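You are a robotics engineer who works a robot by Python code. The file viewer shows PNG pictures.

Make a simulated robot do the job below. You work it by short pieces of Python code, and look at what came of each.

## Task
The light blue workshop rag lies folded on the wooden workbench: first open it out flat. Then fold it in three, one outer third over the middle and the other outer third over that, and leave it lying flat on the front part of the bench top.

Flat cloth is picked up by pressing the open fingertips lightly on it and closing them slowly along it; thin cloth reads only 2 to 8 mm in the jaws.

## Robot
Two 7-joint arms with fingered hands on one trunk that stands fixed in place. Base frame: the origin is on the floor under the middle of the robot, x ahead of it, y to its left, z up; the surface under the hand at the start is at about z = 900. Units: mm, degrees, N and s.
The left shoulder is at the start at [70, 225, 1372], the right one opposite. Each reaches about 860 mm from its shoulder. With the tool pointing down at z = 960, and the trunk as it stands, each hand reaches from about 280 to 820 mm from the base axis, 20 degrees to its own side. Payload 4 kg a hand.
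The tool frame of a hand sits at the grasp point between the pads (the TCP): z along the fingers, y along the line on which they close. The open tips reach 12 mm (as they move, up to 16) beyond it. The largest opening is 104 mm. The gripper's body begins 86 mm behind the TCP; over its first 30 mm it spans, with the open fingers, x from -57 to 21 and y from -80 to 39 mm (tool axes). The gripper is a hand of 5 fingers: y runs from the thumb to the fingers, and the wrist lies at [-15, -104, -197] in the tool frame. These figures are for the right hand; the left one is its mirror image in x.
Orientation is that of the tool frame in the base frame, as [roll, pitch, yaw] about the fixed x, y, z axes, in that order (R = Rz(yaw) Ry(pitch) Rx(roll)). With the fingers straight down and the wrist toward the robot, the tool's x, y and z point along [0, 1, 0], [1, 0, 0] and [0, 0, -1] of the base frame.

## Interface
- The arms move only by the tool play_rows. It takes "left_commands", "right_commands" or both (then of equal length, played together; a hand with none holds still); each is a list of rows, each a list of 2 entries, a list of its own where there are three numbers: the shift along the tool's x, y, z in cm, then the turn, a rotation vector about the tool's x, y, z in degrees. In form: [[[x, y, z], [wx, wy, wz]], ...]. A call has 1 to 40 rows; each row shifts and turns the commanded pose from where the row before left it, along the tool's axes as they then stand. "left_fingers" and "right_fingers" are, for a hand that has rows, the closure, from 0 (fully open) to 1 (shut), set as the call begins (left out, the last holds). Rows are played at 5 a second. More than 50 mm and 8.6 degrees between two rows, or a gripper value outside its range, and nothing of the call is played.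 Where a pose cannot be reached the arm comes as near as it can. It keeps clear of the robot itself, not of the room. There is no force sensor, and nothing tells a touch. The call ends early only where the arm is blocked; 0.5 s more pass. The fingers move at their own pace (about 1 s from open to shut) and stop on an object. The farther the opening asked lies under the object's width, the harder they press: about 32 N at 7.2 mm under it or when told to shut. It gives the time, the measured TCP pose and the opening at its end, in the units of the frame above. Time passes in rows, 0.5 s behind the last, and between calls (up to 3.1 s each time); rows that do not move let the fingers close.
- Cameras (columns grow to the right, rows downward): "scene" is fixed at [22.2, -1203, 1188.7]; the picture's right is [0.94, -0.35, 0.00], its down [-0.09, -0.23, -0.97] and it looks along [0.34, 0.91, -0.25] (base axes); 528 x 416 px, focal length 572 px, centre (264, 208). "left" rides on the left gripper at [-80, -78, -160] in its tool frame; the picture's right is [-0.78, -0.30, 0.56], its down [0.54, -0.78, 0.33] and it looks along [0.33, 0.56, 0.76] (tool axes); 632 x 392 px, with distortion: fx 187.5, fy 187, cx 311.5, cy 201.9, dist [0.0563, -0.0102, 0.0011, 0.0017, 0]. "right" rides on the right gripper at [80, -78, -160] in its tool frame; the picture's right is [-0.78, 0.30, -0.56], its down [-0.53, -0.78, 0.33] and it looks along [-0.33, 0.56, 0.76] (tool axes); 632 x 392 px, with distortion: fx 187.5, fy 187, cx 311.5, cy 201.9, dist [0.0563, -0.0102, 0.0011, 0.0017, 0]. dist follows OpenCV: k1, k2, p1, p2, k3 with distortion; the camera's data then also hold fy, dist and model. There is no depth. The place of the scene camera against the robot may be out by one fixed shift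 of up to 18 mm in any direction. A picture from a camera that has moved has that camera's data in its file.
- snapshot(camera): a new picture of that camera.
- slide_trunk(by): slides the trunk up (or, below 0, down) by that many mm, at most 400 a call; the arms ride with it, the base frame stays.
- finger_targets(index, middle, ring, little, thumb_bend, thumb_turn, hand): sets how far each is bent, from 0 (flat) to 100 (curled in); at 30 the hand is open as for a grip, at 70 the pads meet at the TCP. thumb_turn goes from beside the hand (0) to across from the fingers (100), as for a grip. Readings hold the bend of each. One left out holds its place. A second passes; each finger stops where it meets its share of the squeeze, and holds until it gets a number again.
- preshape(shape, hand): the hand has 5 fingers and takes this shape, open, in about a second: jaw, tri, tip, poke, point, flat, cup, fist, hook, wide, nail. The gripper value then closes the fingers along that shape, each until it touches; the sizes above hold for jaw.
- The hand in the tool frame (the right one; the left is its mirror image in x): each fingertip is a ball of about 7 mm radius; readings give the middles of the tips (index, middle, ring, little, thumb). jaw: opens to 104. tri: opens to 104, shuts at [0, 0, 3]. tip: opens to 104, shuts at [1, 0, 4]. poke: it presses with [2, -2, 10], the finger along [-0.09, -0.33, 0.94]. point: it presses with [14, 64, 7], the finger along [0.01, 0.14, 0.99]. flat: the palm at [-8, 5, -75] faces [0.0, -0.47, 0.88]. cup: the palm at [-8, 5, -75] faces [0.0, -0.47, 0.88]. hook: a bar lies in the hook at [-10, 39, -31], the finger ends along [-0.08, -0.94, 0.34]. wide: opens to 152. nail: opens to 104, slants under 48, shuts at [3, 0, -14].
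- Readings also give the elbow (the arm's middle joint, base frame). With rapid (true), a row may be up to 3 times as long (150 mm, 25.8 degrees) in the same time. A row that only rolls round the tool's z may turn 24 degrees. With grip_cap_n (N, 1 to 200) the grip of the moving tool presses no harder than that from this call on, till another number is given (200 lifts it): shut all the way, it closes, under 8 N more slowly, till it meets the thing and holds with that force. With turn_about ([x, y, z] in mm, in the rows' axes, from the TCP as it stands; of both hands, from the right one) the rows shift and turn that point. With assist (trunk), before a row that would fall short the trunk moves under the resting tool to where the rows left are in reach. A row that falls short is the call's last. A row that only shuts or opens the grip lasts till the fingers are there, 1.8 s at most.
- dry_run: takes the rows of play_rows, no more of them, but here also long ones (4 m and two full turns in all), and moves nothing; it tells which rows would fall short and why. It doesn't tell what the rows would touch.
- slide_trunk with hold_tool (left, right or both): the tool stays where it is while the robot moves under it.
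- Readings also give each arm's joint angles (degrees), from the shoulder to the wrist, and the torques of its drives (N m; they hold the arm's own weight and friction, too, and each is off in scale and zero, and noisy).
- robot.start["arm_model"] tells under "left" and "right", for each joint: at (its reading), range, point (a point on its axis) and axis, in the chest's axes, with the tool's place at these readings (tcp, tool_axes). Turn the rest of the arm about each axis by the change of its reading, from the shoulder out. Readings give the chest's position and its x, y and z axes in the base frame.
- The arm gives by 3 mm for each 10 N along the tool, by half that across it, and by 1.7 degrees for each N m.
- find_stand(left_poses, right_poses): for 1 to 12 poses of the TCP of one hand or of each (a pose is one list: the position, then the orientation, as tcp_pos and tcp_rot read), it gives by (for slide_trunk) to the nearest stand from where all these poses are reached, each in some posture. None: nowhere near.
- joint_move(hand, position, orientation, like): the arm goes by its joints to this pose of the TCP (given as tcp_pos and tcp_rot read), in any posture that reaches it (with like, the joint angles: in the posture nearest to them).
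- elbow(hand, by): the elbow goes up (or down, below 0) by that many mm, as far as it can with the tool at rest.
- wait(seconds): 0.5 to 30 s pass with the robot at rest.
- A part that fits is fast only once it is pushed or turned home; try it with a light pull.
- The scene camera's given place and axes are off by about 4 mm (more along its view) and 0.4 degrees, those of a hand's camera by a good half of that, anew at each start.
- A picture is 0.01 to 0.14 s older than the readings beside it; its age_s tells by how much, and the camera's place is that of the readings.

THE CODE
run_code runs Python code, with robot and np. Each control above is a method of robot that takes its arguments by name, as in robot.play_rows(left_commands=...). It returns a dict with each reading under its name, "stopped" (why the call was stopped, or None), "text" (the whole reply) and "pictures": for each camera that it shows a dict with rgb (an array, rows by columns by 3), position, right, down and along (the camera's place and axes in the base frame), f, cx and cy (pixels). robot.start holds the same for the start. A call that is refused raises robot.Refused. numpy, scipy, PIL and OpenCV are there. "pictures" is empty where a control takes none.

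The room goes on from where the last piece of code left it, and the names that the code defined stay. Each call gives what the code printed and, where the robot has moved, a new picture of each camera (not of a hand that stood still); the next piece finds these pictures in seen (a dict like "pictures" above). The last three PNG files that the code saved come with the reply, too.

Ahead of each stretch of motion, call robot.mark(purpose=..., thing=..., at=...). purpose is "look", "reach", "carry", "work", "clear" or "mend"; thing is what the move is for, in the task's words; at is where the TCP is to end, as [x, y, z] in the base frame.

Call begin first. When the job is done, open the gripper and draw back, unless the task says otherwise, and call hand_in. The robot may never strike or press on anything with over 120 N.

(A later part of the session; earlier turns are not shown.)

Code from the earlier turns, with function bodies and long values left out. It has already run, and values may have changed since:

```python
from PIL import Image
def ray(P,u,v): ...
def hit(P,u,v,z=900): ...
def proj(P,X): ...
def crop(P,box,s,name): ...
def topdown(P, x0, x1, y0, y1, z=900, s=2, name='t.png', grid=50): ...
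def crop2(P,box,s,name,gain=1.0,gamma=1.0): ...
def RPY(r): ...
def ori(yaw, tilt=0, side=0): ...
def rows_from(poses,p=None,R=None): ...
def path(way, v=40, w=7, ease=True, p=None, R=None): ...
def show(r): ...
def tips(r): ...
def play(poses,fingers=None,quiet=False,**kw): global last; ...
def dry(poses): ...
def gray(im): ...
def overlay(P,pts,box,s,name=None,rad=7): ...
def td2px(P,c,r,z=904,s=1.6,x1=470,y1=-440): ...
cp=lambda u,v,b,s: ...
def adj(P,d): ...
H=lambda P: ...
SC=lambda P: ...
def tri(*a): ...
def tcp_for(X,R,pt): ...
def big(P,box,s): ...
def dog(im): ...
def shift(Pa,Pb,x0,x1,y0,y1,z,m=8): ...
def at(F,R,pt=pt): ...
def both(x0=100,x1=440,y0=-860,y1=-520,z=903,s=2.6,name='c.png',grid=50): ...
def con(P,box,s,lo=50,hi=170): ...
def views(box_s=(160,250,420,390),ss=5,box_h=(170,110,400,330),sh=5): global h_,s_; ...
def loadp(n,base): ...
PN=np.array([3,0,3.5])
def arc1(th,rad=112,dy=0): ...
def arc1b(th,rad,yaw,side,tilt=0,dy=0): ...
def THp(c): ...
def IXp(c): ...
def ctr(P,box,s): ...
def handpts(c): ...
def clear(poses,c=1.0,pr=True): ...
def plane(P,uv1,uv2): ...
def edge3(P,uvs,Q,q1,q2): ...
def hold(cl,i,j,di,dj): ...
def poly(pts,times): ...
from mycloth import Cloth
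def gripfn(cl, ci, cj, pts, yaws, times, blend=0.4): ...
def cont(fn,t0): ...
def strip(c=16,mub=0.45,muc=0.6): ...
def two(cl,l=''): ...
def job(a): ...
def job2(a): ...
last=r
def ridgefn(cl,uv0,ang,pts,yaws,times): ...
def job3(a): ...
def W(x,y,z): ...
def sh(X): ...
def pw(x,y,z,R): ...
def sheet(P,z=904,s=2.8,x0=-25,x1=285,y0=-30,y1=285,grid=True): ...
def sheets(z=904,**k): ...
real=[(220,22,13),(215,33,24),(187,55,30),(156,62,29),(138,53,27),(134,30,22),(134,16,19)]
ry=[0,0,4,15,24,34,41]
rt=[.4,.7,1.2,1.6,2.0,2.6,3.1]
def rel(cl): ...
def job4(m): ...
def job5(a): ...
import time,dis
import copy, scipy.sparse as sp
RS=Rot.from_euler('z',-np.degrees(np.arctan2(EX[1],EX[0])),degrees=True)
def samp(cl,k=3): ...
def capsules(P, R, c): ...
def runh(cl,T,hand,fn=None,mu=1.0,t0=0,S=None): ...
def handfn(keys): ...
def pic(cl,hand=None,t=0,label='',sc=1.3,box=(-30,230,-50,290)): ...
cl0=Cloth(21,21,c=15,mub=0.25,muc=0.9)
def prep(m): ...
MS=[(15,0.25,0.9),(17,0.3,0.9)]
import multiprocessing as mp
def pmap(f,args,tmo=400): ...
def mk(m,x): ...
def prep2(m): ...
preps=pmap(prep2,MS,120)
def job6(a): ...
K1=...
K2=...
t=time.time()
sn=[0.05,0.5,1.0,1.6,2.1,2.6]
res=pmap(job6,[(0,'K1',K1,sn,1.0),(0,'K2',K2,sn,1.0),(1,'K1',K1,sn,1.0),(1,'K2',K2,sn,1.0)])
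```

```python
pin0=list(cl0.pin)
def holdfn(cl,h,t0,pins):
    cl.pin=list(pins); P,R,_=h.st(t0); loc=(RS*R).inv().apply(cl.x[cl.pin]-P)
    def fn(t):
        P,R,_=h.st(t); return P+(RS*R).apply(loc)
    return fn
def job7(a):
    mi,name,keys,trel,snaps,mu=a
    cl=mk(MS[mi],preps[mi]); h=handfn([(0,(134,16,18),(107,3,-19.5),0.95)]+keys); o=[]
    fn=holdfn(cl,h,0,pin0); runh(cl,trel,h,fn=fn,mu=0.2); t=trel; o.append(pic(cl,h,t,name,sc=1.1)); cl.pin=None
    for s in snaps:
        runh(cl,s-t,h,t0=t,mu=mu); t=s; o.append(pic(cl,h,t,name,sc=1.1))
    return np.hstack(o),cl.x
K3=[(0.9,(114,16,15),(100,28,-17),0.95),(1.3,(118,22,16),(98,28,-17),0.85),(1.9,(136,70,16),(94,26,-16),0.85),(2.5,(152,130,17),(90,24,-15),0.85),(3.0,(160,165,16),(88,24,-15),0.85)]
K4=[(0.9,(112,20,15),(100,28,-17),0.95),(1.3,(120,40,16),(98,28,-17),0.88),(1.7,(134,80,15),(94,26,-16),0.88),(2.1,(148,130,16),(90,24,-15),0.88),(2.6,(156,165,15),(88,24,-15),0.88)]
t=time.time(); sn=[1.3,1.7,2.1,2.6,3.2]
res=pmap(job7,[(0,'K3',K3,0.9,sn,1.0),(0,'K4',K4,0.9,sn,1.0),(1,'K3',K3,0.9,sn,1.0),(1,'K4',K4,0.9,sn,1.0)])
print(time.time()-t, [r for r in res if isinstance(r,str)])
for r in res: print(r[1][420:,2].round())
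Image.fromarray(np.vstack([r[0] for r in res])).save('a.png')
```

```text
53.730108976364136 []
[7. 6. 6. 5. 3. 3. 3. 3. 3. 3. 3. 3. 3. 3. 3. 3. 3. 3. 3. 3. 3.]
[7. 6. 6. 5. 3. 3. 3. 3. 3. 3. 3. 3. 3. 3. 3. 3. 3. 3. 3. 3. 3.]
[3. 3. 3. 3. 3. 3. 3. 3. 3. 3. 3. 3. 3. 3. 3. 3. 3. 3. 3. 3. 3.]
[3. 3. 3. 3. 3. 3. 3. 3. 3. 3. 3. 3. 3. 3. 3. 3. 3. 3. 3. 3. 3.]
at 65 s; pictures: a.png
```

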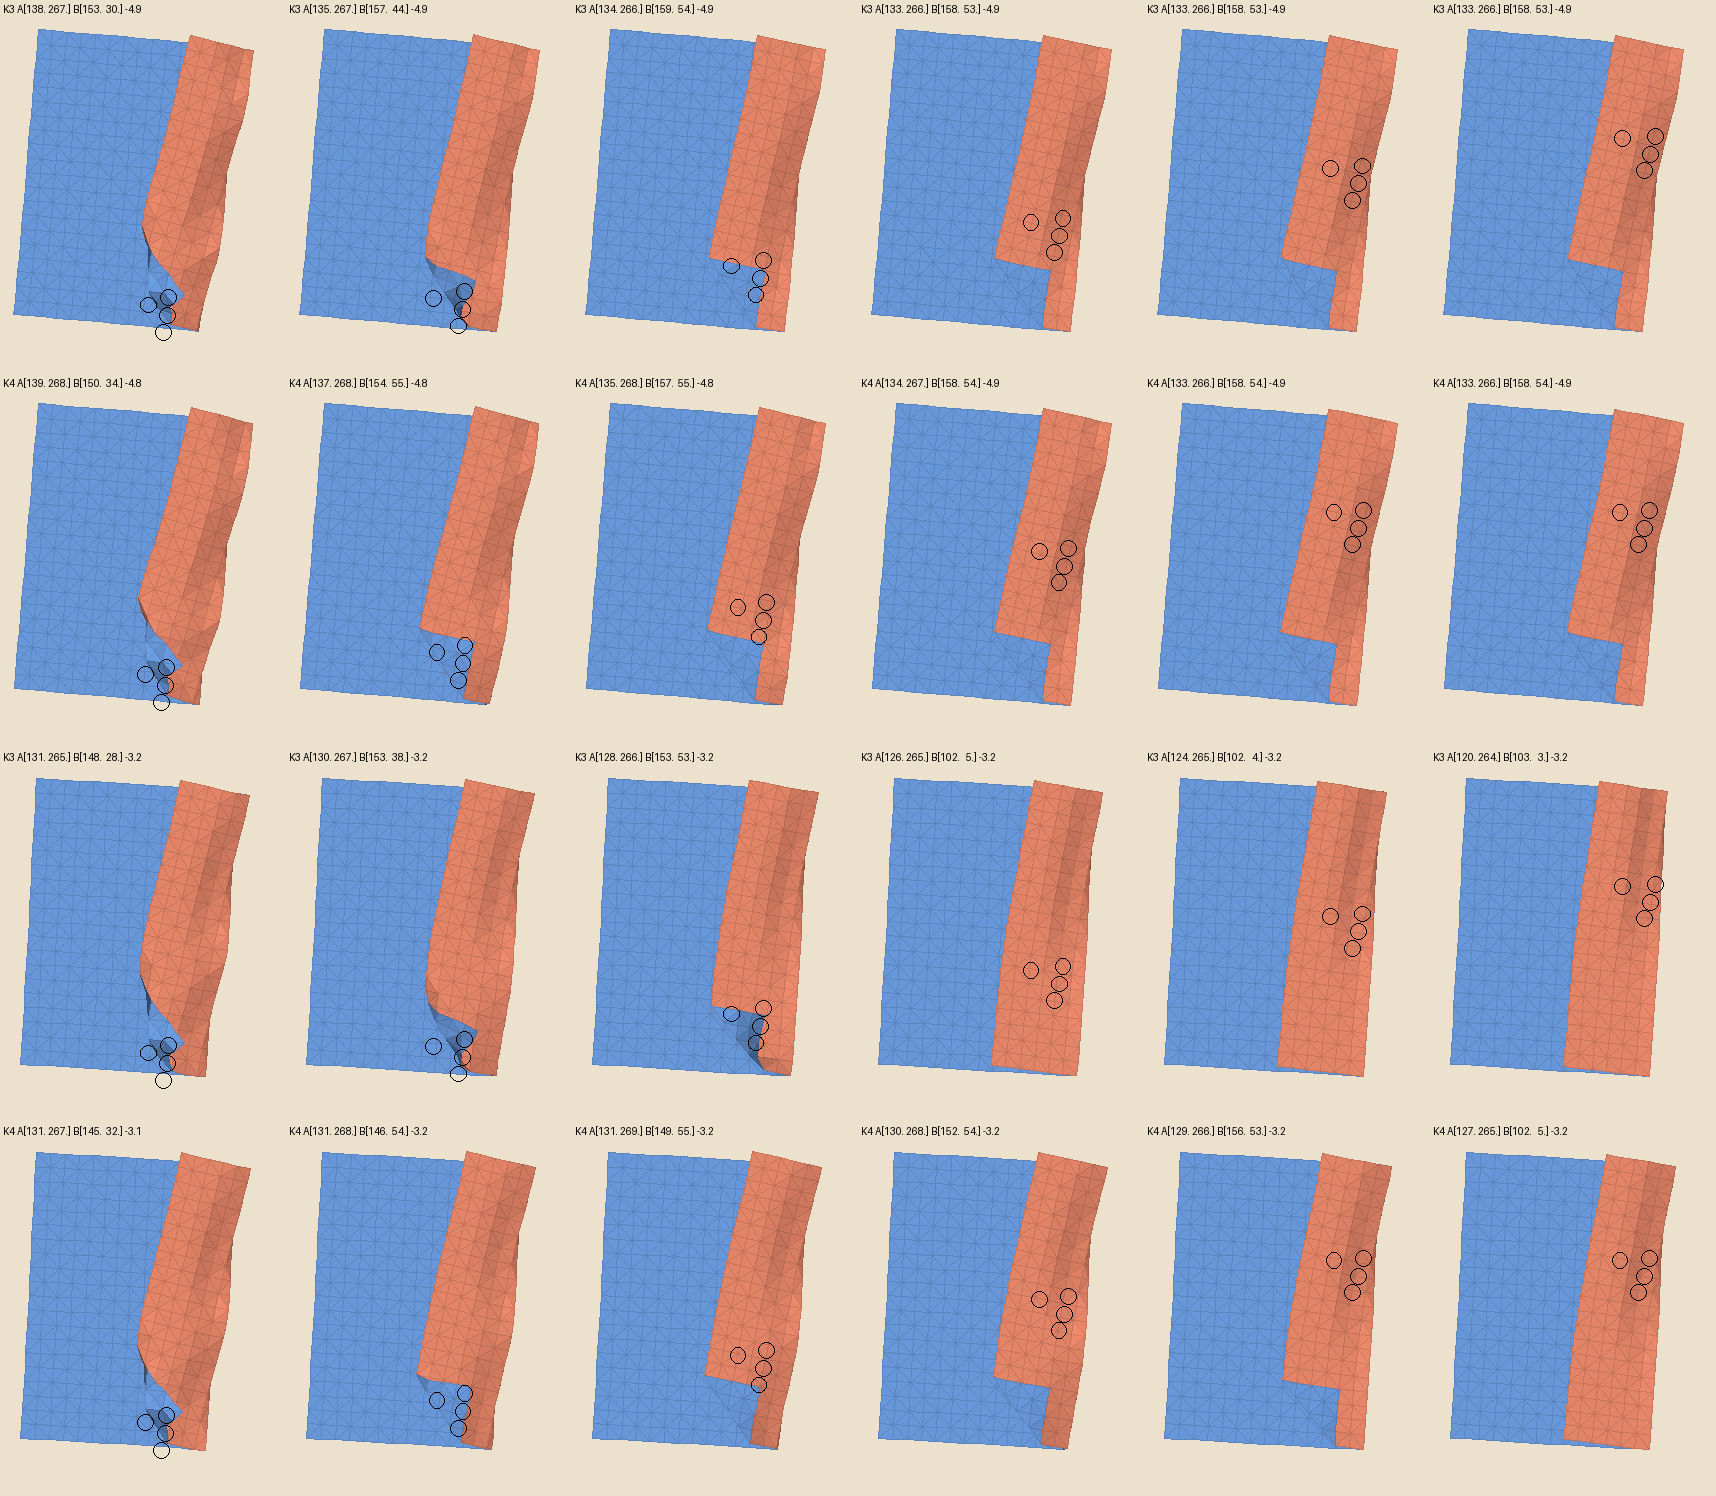

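```python
p1=path([pw(122,19,21,ori(103,13,-18.5))],v=7,w=4.5)
R1=p1[-1][1]
p2=[p1[-1]]*2+path([pw(120,24,38,ori(101,13,-18)),pw(122,70,50,ori(94,14,-16)),pw(126,140,42,ori(87,15,-15))],v=22,w=4,p=p1[-1][0],R=R1)
print(len(p1),len(p2)); dry(p1+p2); assert clear(p1+p2,0.72)>15
```

```text
4 10
every row is in reach
right fingertips at the last pose, as now bent (base frame): [[299.0, -681.0, 946.0], [297.0, -698.0, 950.0], [290.0, -712.0, 956.0], [288.0, -723.0, 971.0], [284.0, -686.0, 945.0]]
{'tray': (35, (-43, 22.060000000000002, -13))}
at 65 s; pictures: scene
```

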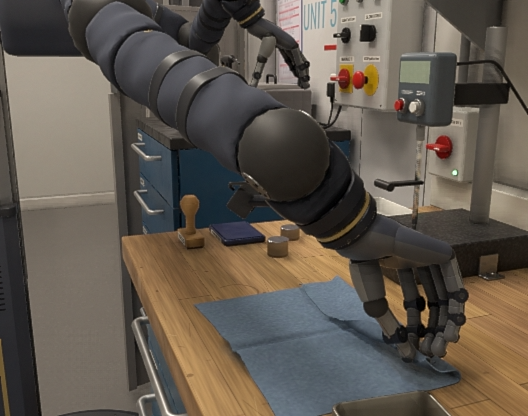

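```python
robot.mark(purpose='work',thing='first outer third of the rag',at=[float(v) for v in p1[-1][0]])
play(p1,quiet=True)
p2=[p1[-1]]*2+path([pw(120,22,32,ori(102,13,-18)),pw(119,32,46,ori(100,13,-18))],v=9,w=4)
robot.mark(purpose='clear',thing='first outer third of the rag',at=[float(v) for v in p2[-1][0]])
play(p2,fingers=0.70)
views(box_s=(260,250,528,416),ss=6); sheets()
```

```text
t 68.2 stopped None tcp [294.4, -793.9, 952.4] [166.3, 17.5, 95.7] w 31.5 cmd [ 294.2 -795.1  952.1]
  joints [-26.4, 57.4, 35.6, 44.0, 121.0, -49.3, -102.5] elbow [11.0, -510.0, 1212.6] chest [-0.5, -0.4, 1372.1]
  torq [0.79, 18.27, 5.11, 2.81, 0.75, 0.03, -0.2] bend [58.0, 59.0, 58.0, 58.0, 58.0, 100.0]
  tips(base) [[317.0, -785.7, 951.5], [317.9, -801.6, 957.3], [319.4, -816.7, 966.2], [319.4, -826.5, 981.7], [272.8, -798.1, 944.9]]
at 68 s; pictures: scene, right, a.png, b.png, c.png
```

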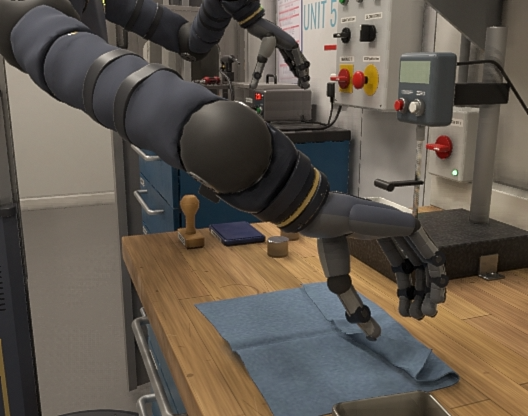

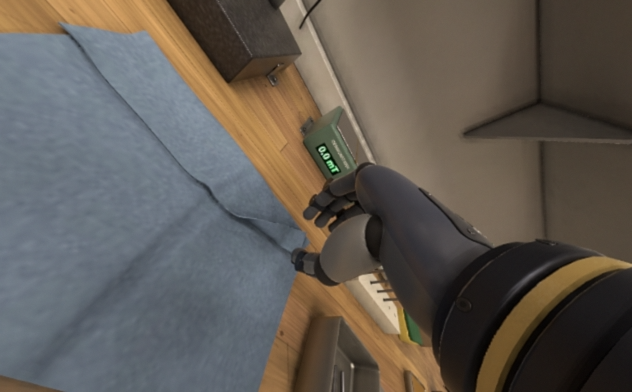

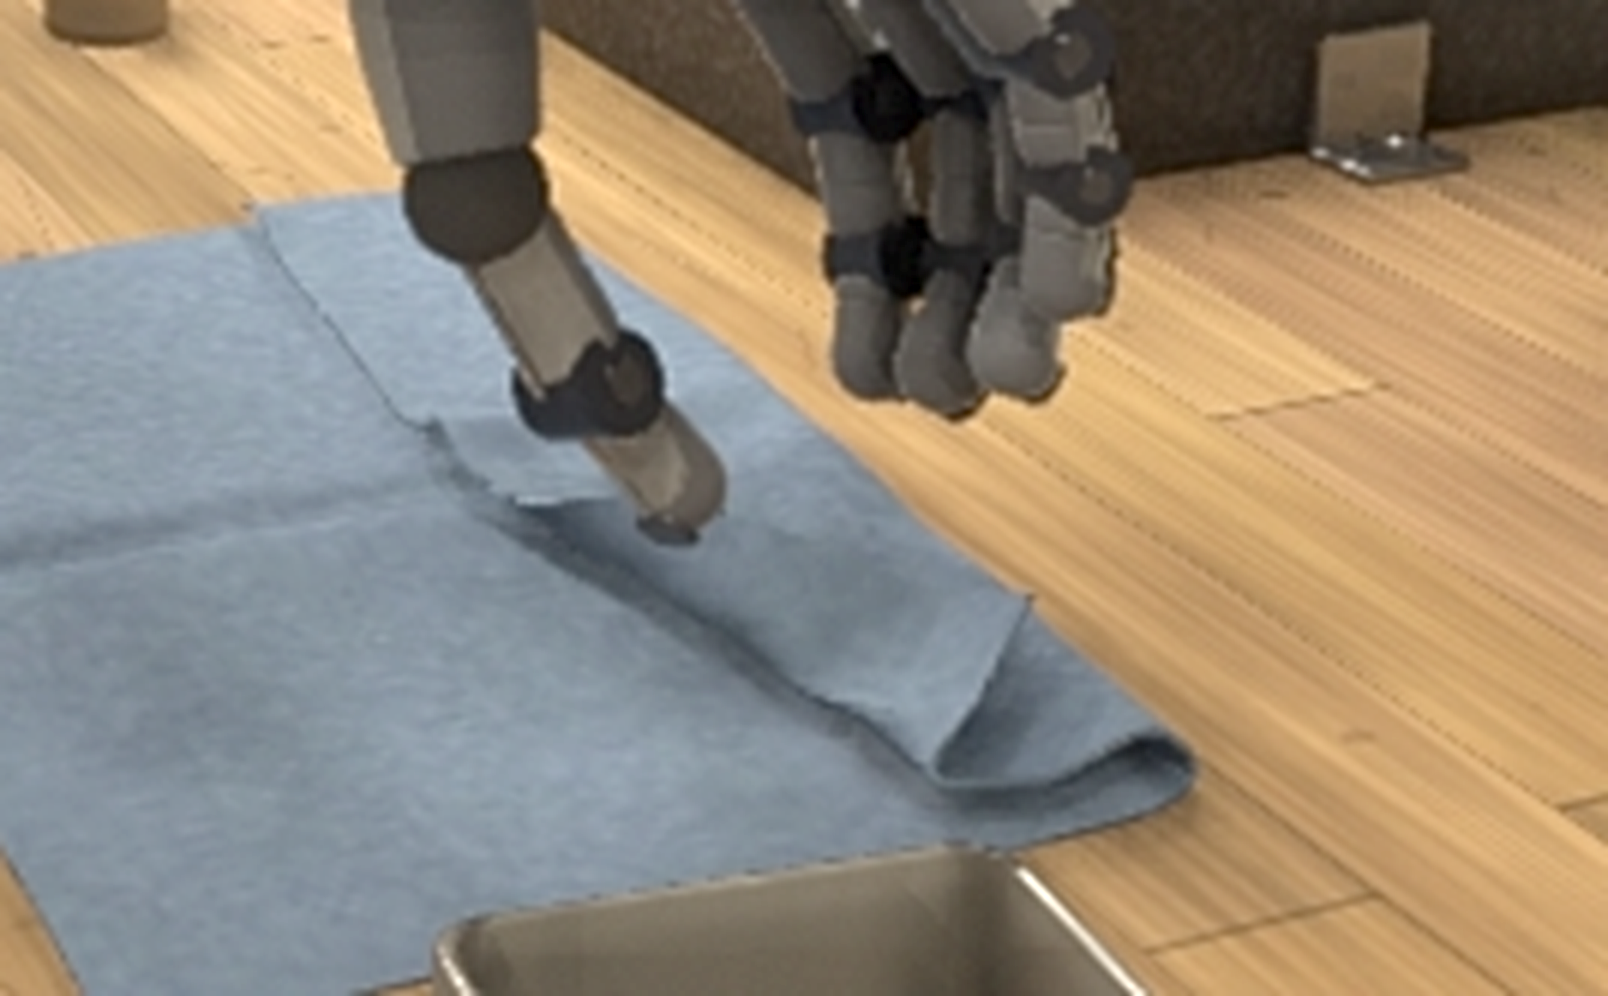

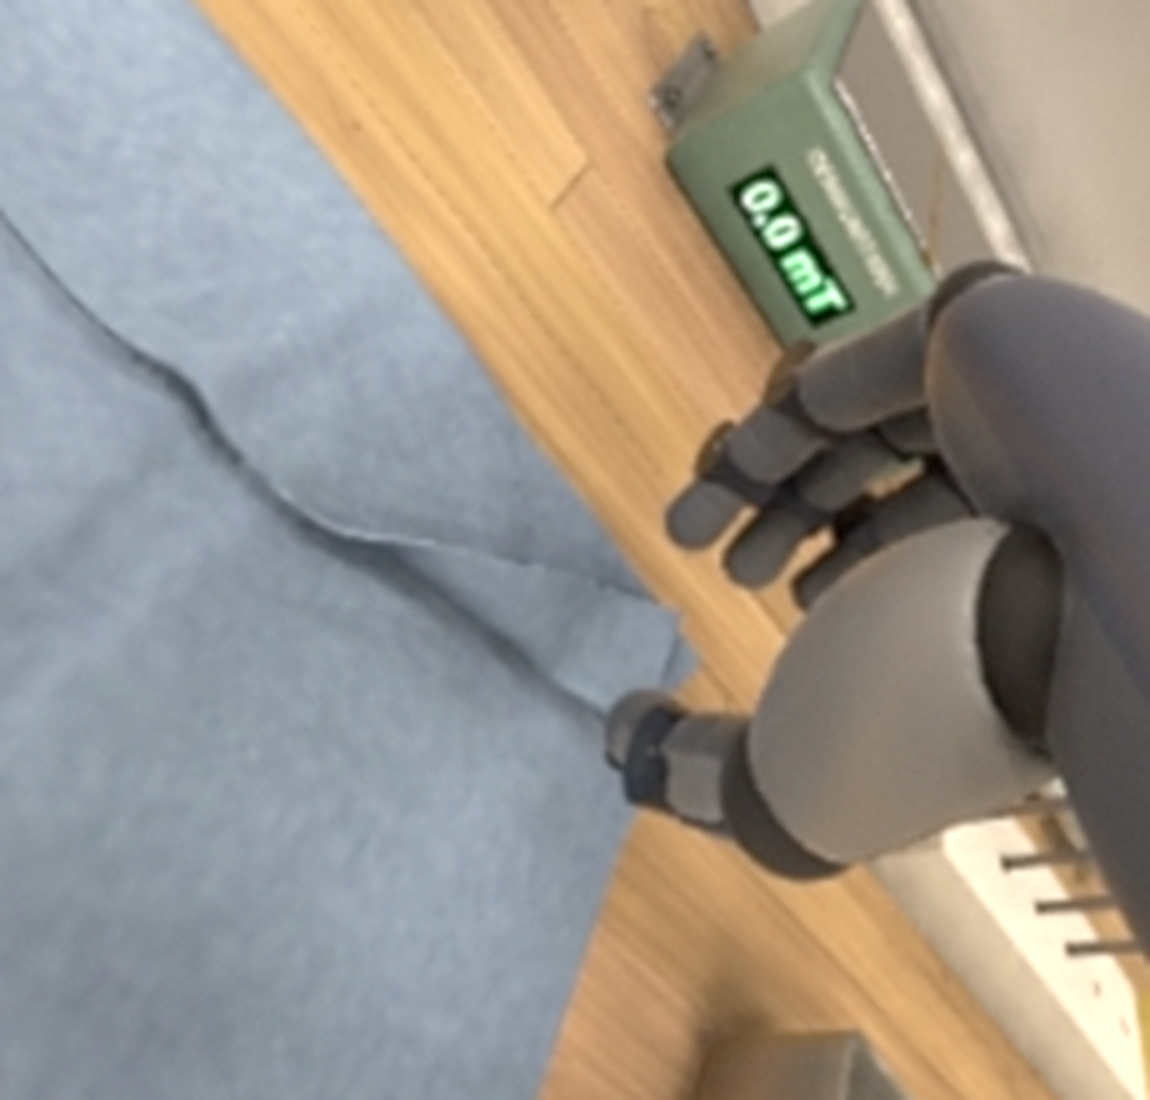

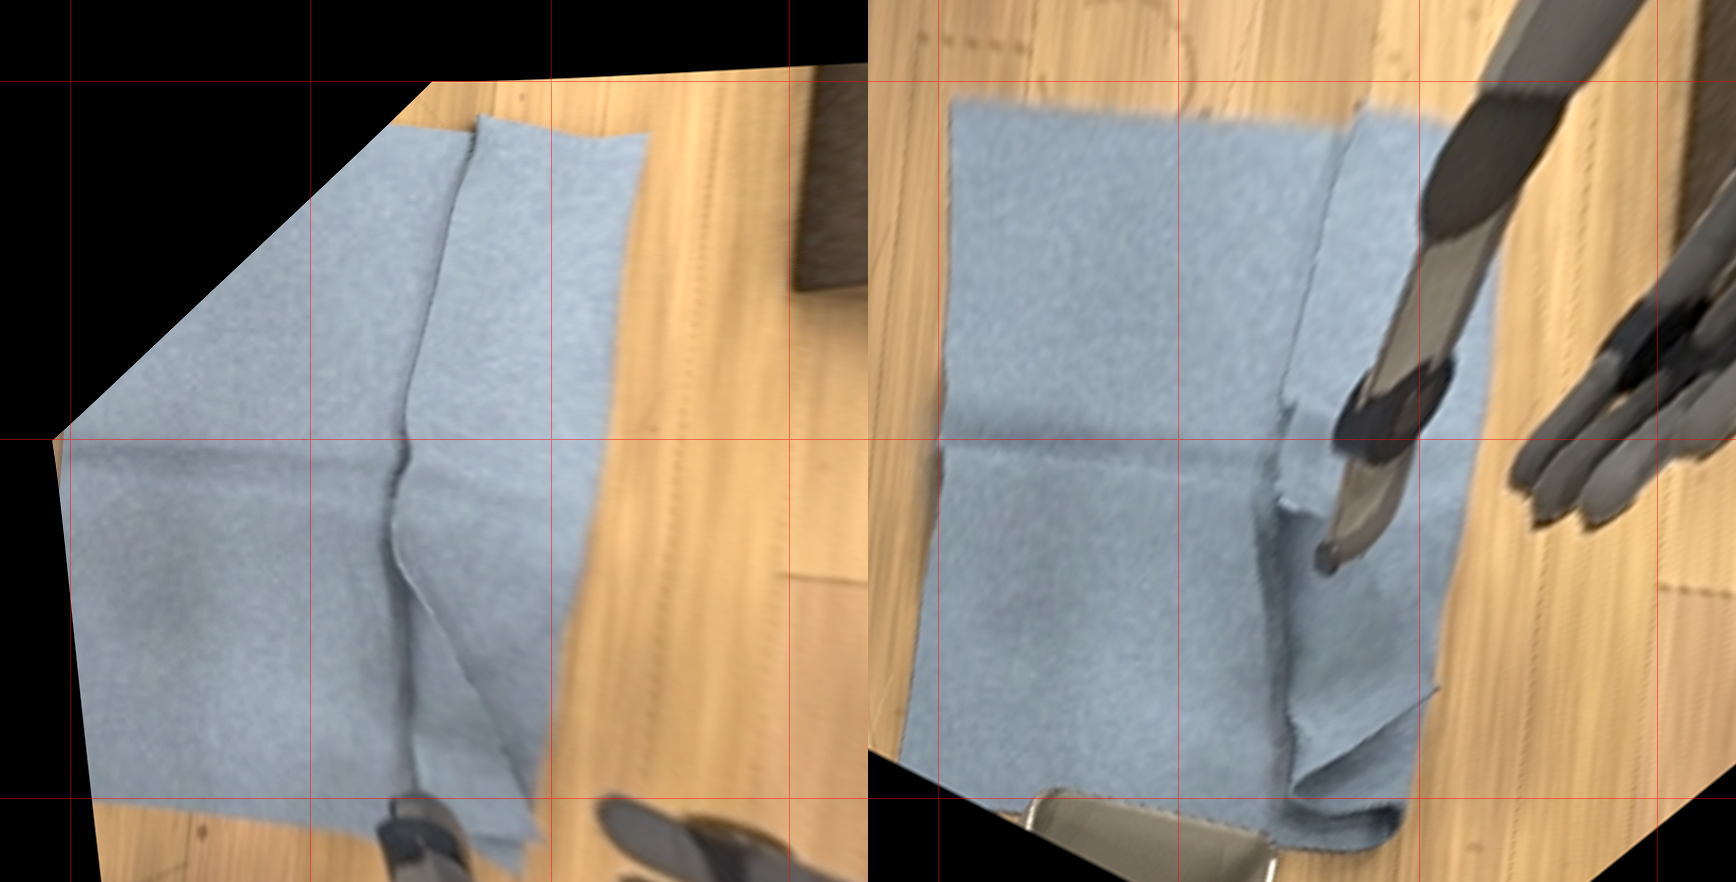

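```python
views(box_s=(300,290,480,410),ss=9,box_h=(180,150,330,280),sh=8)
```

```text
at 68 s; pictures: a.png, b.png
```

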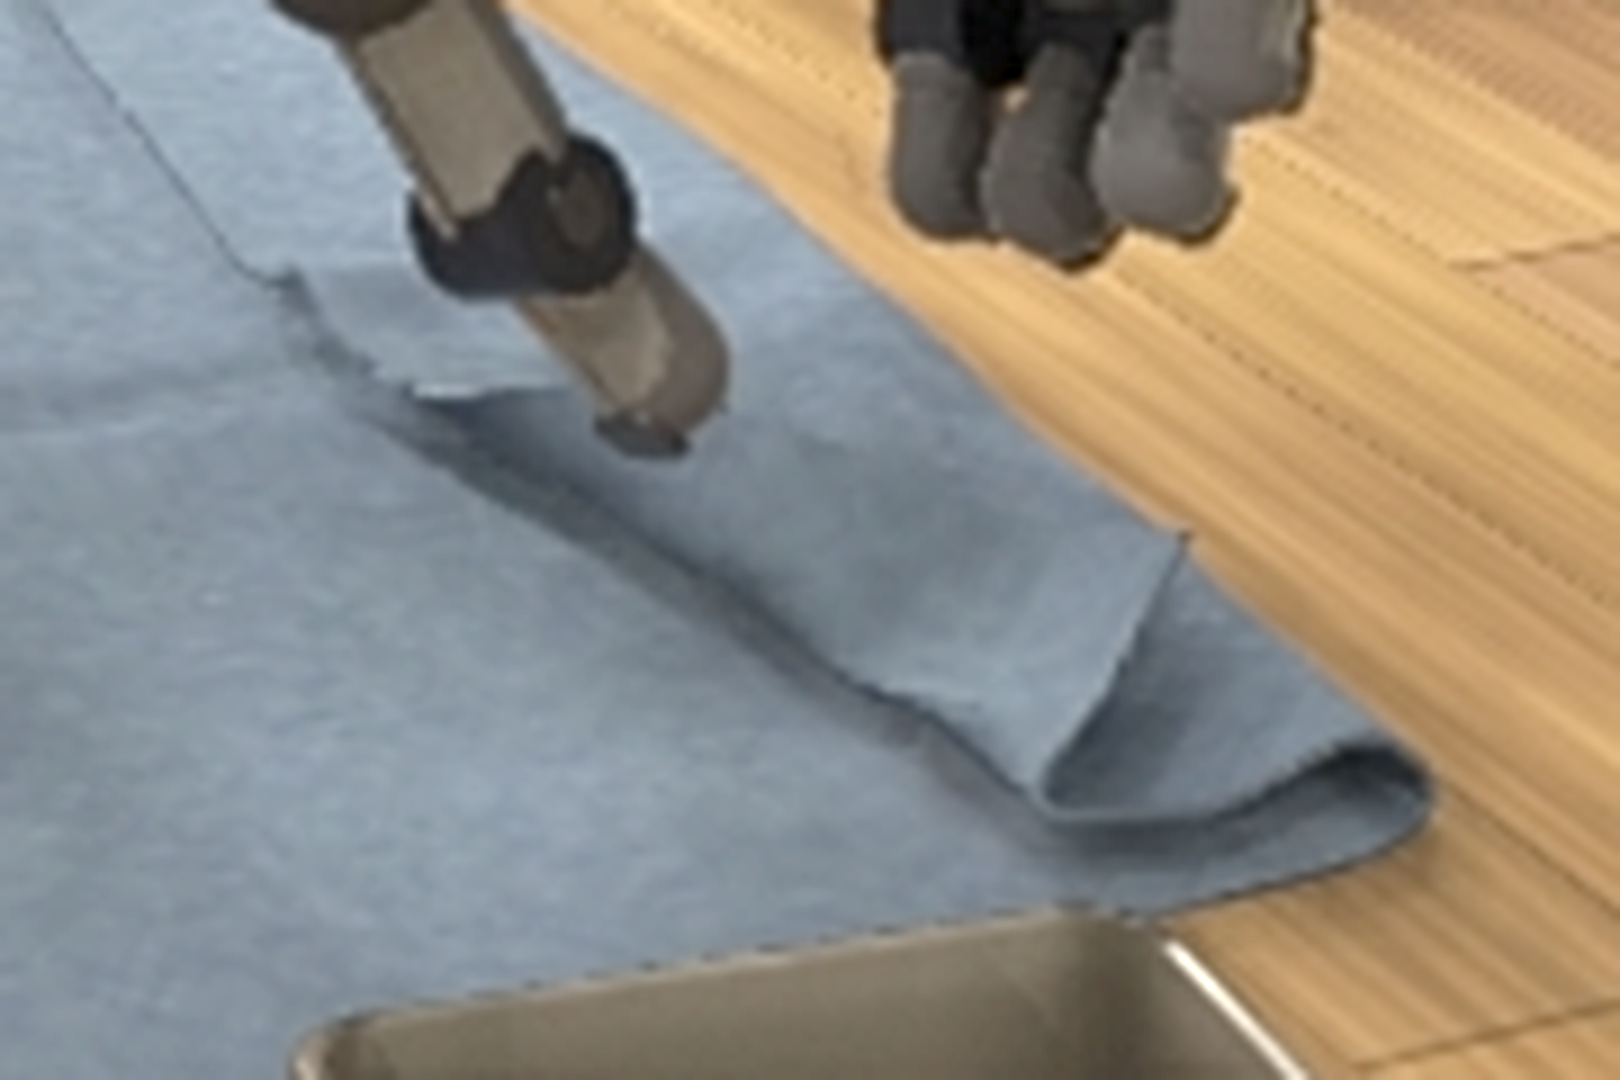

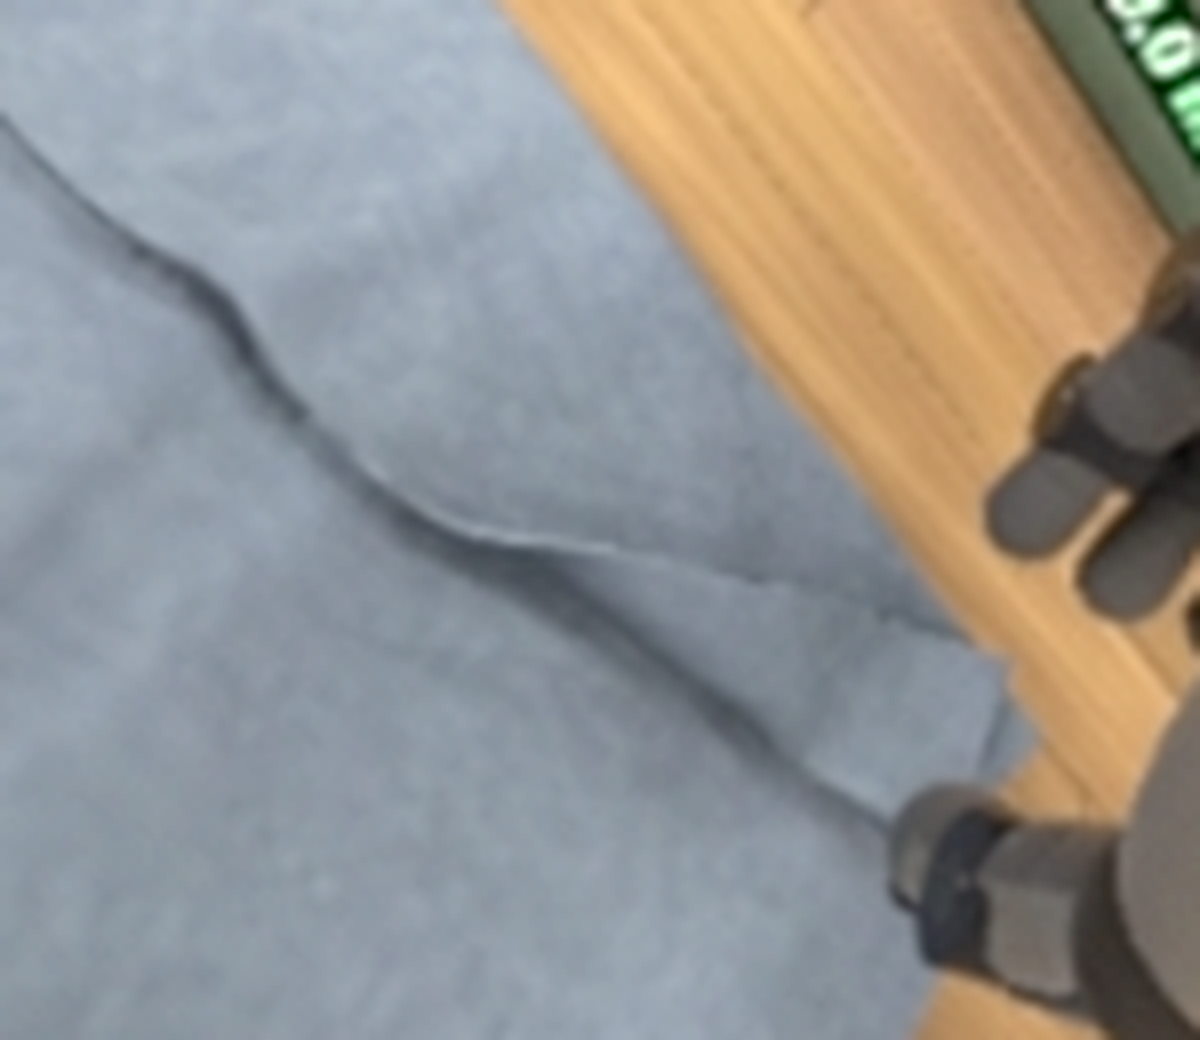

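```python
bs,bh=(300,290),(180,150)
S=lambda u,v:cp(u,v,bs,9); Hh=lambda u,v:cp(u,v,bh,8)
X,e=tri((s_,S(1183,540)),(h_,Hh(1008,660))); print('B',sh(X),e)
X,e=tri((s_,S(295,270)),(h_,Hh(225,295))); print('arch',sh(X),e)
print([sh(X).tolist() for X in edge3(h_,[Hh(880,615),Hh(760,580),Hh(620,550)],s_,S(1183,540),S(640,390))])
print([sh(X).tolist() for X in edge3(h_,[Hh(620,550),Hh(540,540),Hh(480,535),Hh(420,510)],s_,S(420,397),S(560,392))])
print('foot',sh(hit(s_,*S(1040,800),908)),sh(hit(s_,*S(880,700),908)),sh(hit(h_,*Hh(800,770),908)),sh(hit(h_,*Hh(600,600),908)))
print('fold',sh(hit(s_,*S(1435,795),908)), 'near edge',sh(hit(s_,*S(1100,912),903)),sh(hit(s_,*S(1300,885),903)))
print('edge',[sh(hit(h_,*Hh(*q),907)).tolist() for q in ((300,410),(150,255),(0,115))],[sh(hit(s_,*S(*q),907)).tolist() for q in ((370,365),(245,272),(130,120),(45,0))])
print([sh(t) for t in tips(last)])
Image.fromarray(con(s_,(300,290,480,410),9,60,150)).save('a.png')
```

```text
B [146.3   7.9  23.5] [0.6, 0.6]
arch [115.  123.2  11.5] [0.8, 0.8]
[[134.2, 35.3, 22.7], [124.9, 55.7, 21.8], [113.8, 75.6, 21.9]]
[[117.0, 73.5, 17.9], [113.0, 81.7, 14.8], [109.9, 87.3, 12.8], [109.6, 93.6, 9.9]]
foot [121.5  -1.1   6. ] [119.9  21.2   6. ] [118.2  26.6   6. ] [118.6  66.5   6. ]
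fold [157.2 -18.2   6. ] near edge [118.8 -13.2   1. ] [139.6 -18.4   1. ]
edge [[113.5, 109.0, 5.0], [116.9, 130.1, 5.0], [118.7, 147.9, 5.0]] [[117.6, 109.9, 5.0], [118.3, 137.6, 5.0], [129.9, 182.9, 5.0], [141.0, 223.1, 5.0]]
[array([141.9,  37.1,  49.5]), array([141.1,  21.2,  55.3]), array([140.9,   5.9,  64.2]), array([139.8,  -3.8,  79.7]), array([96.6, 29.5, 42.9])]
at 68 s; pictures: a.png
```

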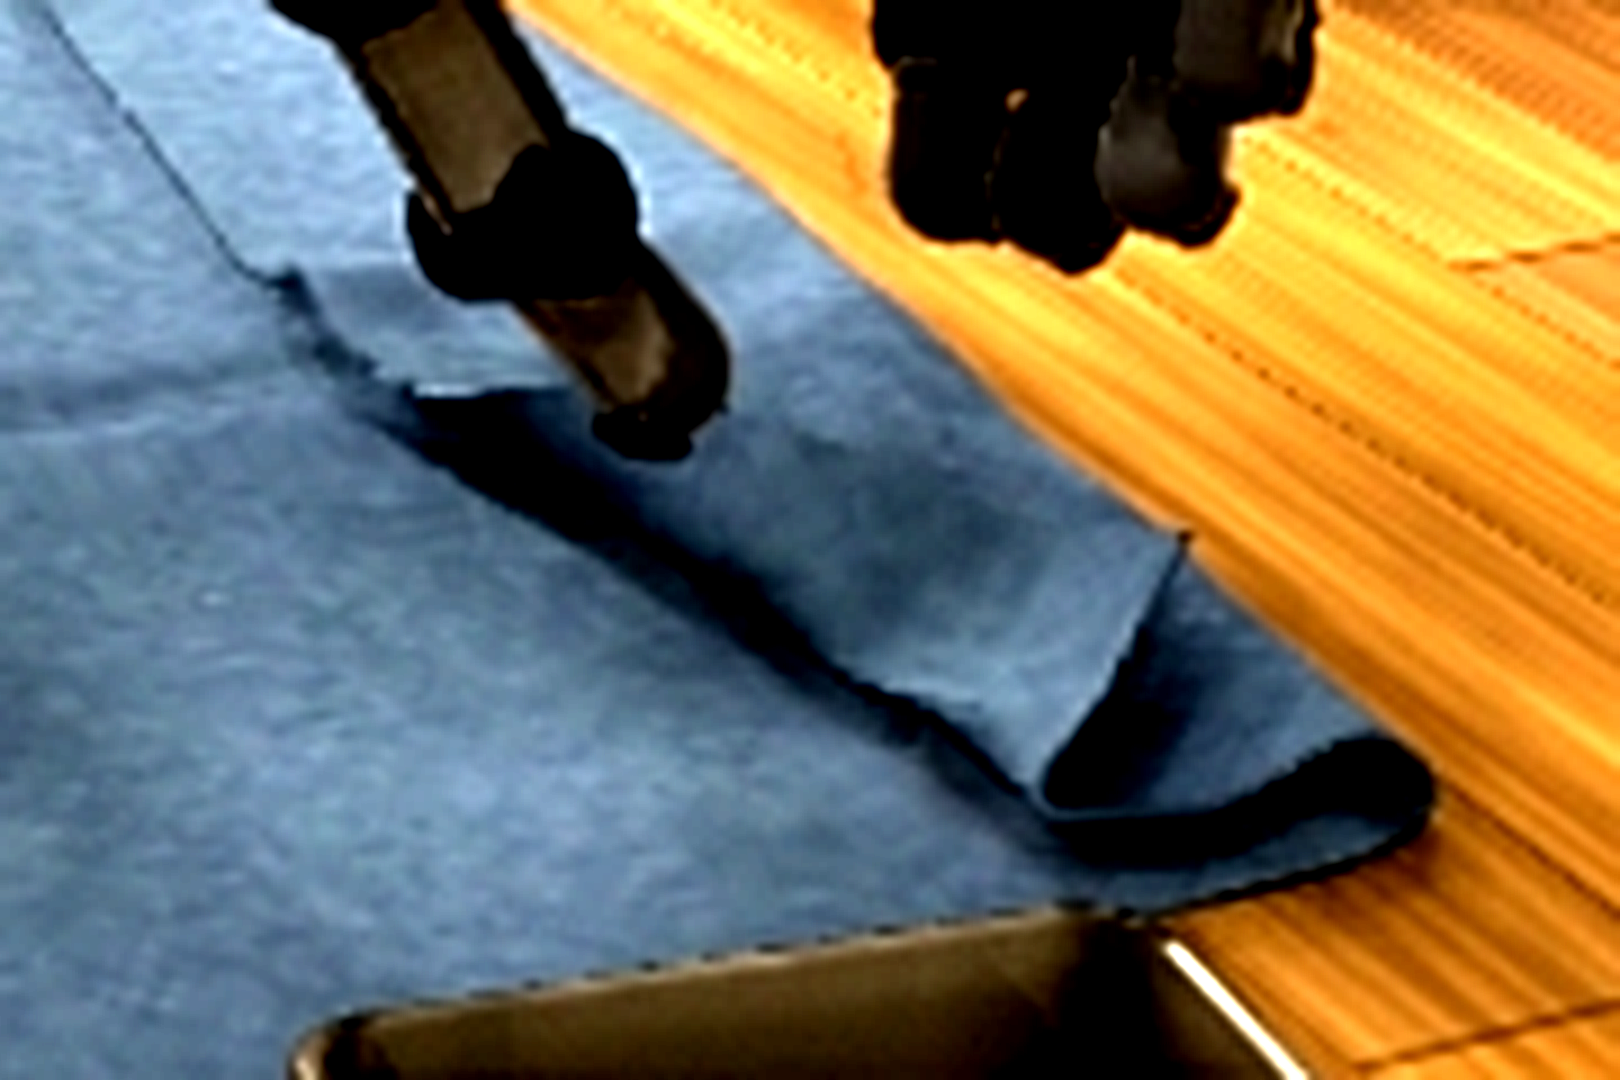

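```python
def flat0(mi): return job6((mi,'K1',K1[:3]+[(2.1,(158,165,50),(88,18,-15),0.8)],[2.4],1.0))[1]
flats=pmap(flat0,[0,1])
print([f[420:][::4].round().tolist() for f in flats])
def thumbkey(t,X,o,c):
    R=RS*ori(*o); return (t,np.array(X,float)+R.apply(PN-np.array([0,-(7.5+52*(1-c)),3])),o,c)
def job8(a):
    mi,name,keys,snaps,mu=a
    cl=mk(MS[mi],flats[mi]); h=handfn(keys); o=[]
    cl.pin=[cl.idx(20,2),cl.idx(20,4)]; X0=cl.x[cl.pin].copy(); X1=X0+[[28,0,24],[14,0,20]]
    cl.run(0.6,lambda t:X0+(X1-X0)*min(1,t/0.4)*np.array([min(1,t/0.4),1,1])); t=0
    for s in snaps:
        if t>=0.9: cl.pin=None
        runh(cl,s-t,h,fn=(lambda t:X1) if cl.pin else None,t0=t,mu=mu); t=s; o.append(pic(cl,h,t,name+' z%.0f'%cl.x[420:,2].max(),sc=1.1))
    return np.hstack(o),cl.x
def plo(tilt,c,dep,z=10.5):
    o=lambda y:(y,tilt,-15)
    return [thumbkey(0,(100,68,30),o(90),0.65),thumbkey(0.4,(104,68,z),o(90),0.65),thumbkey(0.9,(100+dep,75,z),o(90),c),thumbkey(1.6,(113+dep,120,z),o(87),c),thumbkey(2.4,(122+dep,170,z),o(85),c)]
t=time.time(); sn=[0.4,0.9,1.3,1.7,2.1,2.8]
res=pmap(job8,[(0,'t20 d20',plo(20,0.8,20),sn,1.0),(0,'t20 d14',plo(20,0.8,14),sn,1.0),(0,'t30 d20 mu.5',plo(30,0.85,20),sn,0.5),(0,'t10 d20',plo(10,0.85,20),sn,1.0)])
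print(time.time()-t, [r for r in res if isinstance(r,str)])
for r in res: print(r[1][420:,2].round())
Image.fromarray(np.vstack([r[0] for r in res])).save('a.png')
```

```text
[[[92.0, 4.0, 3.0], [101.0, 55.0, 3.0], [112.0, 106.0, 3.0], [123.0, 157.0, 3.0], [131.0, 208.0, 3.0], [139.0, 259.0, 3.0]], [[93.0, 4.0, 3.0], [100.0, 56.0, 3.0], [109.0, 107.0, 3.0], [119.0, 158.0, 3.0], [128.0, 209.0, 3.0], [136.0, 260.0, 3.0]]]
42.308473110198975 []
[ 3.  3.  3.  3.  3.  3.  3.  4.  6.  8. 11. 14. 18. 22. 24. 21. 18. 14.
 11.  9.  8.]
[ 3.  3.  3.  3.  3.  3.  3.  3.  4.  6.  9. 12. 16. 20. 21. 16. 13.  9.
  6.  5.  4.]
[ 3.  3.  3.  3.  3.  3.  3.  4.  5.  7. 10. 13. 17. 21. 23. 20. 16. 12.
  9.  6.  5.]
[ 3.  3.  3.  3.  3.  3.  4.  5.  7.  9. 12. 16. 19. 23. 25. 22. 19. 16.
 13. 11. 10.]
at 68 s; pictures: a.png
```

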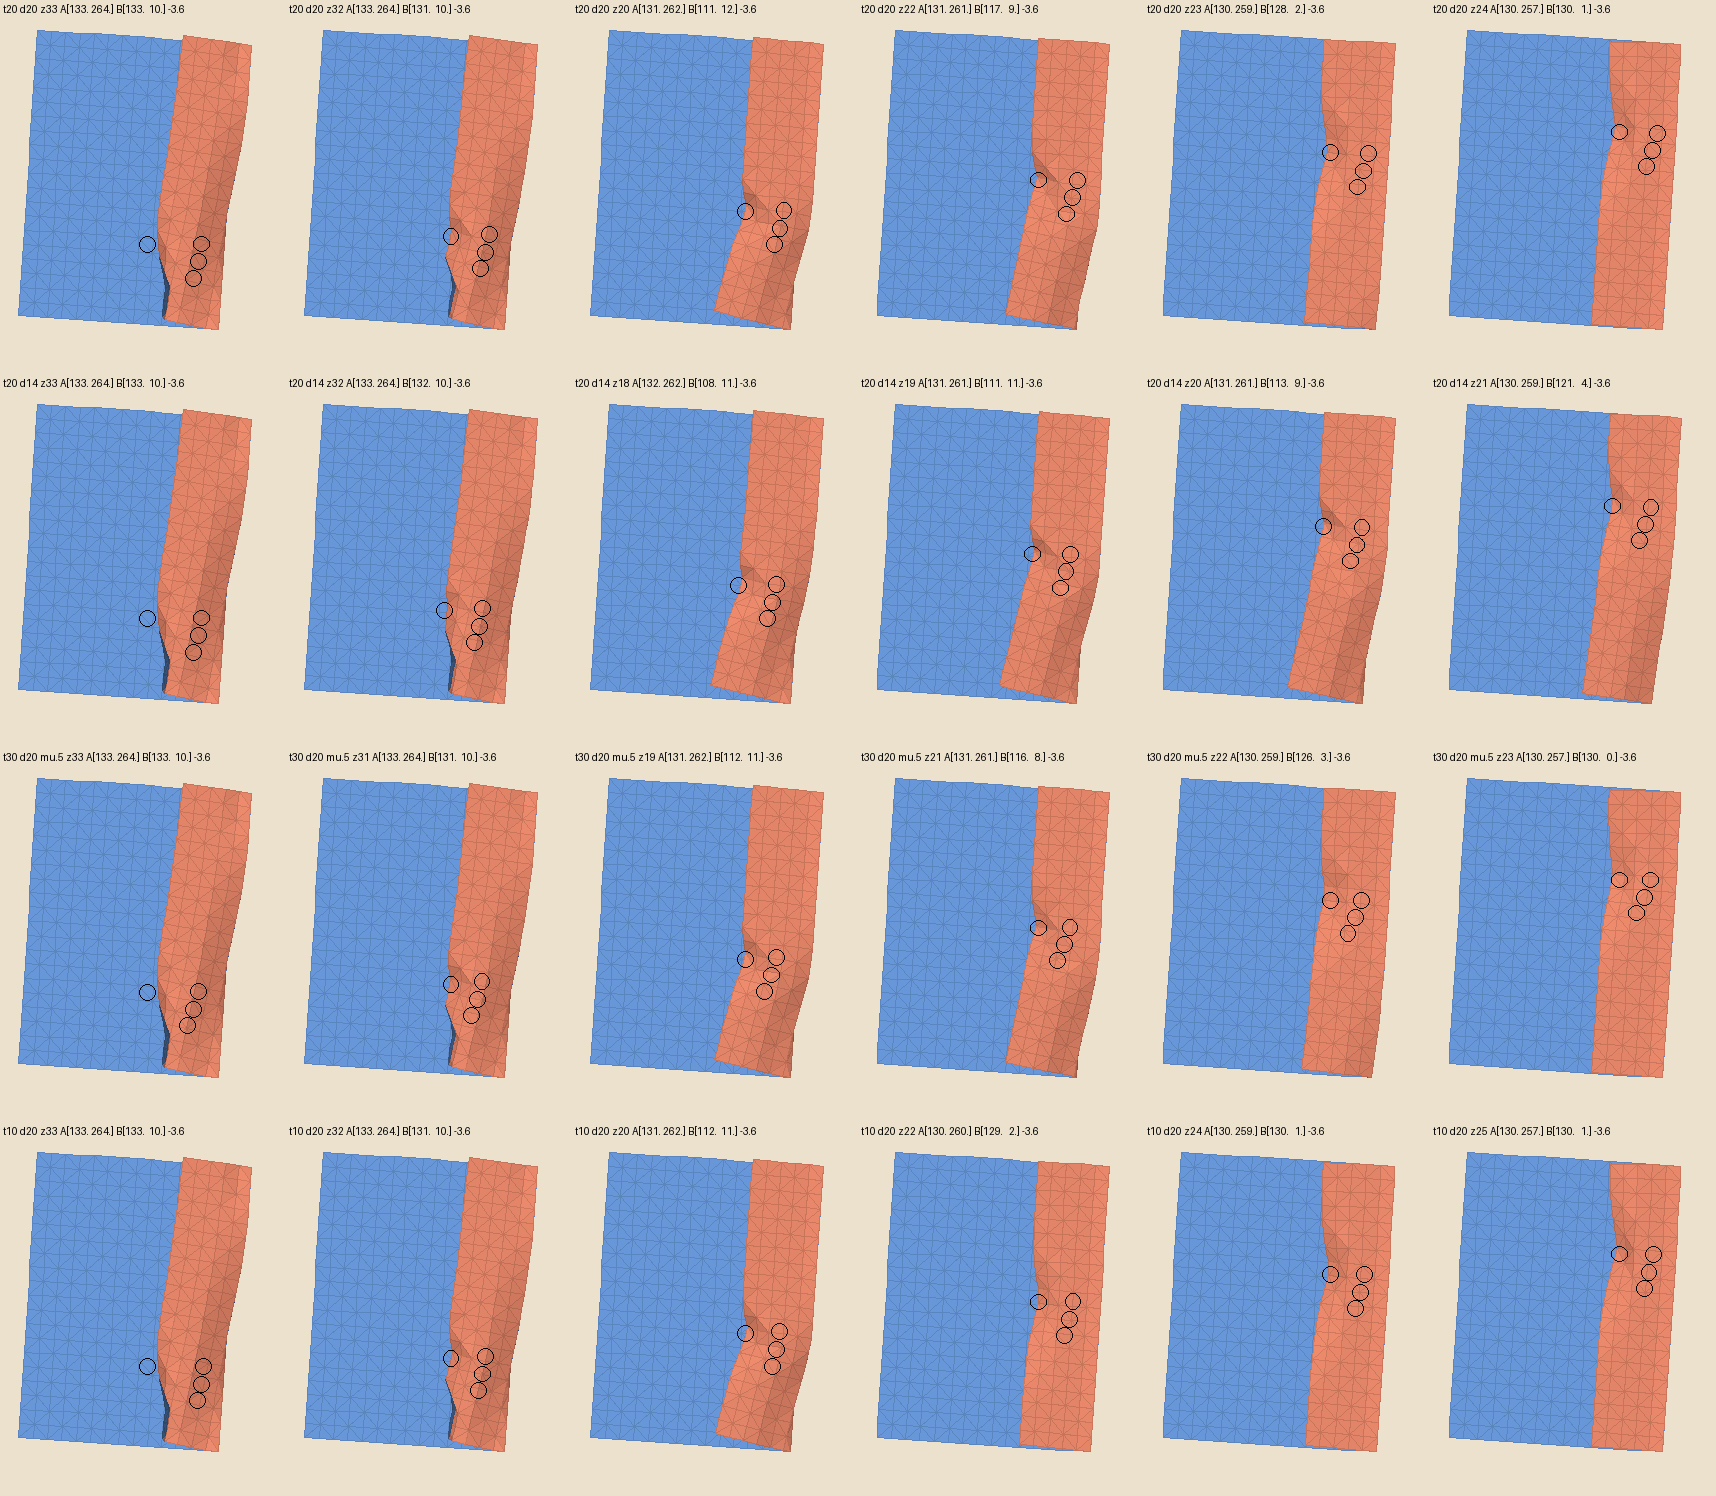

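```python
def tw(x,y,z,R,c): return (tcp_for(W(x,y,z),R,THp(c)),R)
def tipsat(pose,c):
    g=7.4+52*(1-c); return [sh(pose[0]+pose[1].apply(q)).tolist() for q in ([0,-g,3],[5.7,g,4],[-11.3,g,4],[-27.5,g,0],[-42.5,g,-13])]
Ra=ori(93,13,-2)
a1=tw(104,54,10.5,Ra,0.70)
pA=path([tw(104,42,30,ori(96,13,-9),0.70),a1],v=14,w=5)
Rb=ori(93,16,-3)
b1=tw(110,57,10,Rb,0.93)
print(tipsat(a1,0.7)); print(tipsat(b1,0.93))
pB=path([b1],v=5,w=2,p=a1[0],R=Ra)
Rc=ori(88,22,-12)
pC=path([tw(119,85,10,ori(91,20,-7),0.93),tw(128,118,10.5,ori(89,22,-10),0.93),tw(134,150,10,Rc,0.93)],v=13,w=3,p=b1[0],R=Rb)
print(len(pA),len(pB),len(pC)); dry(pA+pB+pC); print(clear(pA+pB+pC,0.7))
for p in pA: print(tipsat(p,0.7))
```

```text
[[104.4, 54.0, 10.6], [149.7, 57.1, 19.8], [148.6, 40.1, 20.3], [146.7, 24.1, 24.8], [142.8, 9.8, 38.0]]
[[110.4, 57.0, 10.1], [132.2, 61.4, 14.9], [131.0, 44.4, 15.8], [128.8, 28.6, 20.5], [124.2, 14.5, 33.7]]
5 4 9
every row is in reach
right fingertips at the last pose, as now bent (base frame): [[330.0, -668.0, 923.0], [327.0, -685.0, 926.0], [324.0, -701.0, 933.0], [320.0, -712.0, 947.0], [286.0, -673.0, 908.0]]
{'tray': (54, (-43, 23.1, -13))}
54
[[99.0, 30.9, 40.4], [144.1, 38.4, 48.3], [143.8, 22.0, 52.9], [142.7, 7.5, 61.0], [139.5, -3.5, 77.2]]
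[[103.2, 37.7, 34.6], [148.4, 43.8, 42.9], [147.9, 27.2, 46.3], [146.6, 12.1, 53.3], [143.2, 0.0, 68.7]]
[[104.6, 44.5, 27.0], [149.9, 49.3, 35.6], [149.1, 32.5, 37.8], [147.5, 17.0, 43.8], [144.0, 3.9, 58.2]]
[[104.8, 51.1, 16.2], [150.1, 54.7, 25.3], [149.1, 37.8, 26.3], [147.3, 21.9, 31.3], [143.5, 8.0, 44.9]]
[[104.4, 54.0, 10.6], [149.7, 57.1, 19.8], [148.6, 40.1, 20.3], [146.7, 24.1, 24.8], [142.8, 9.8, 38.0]]
at 68 s; pictures: scene
```

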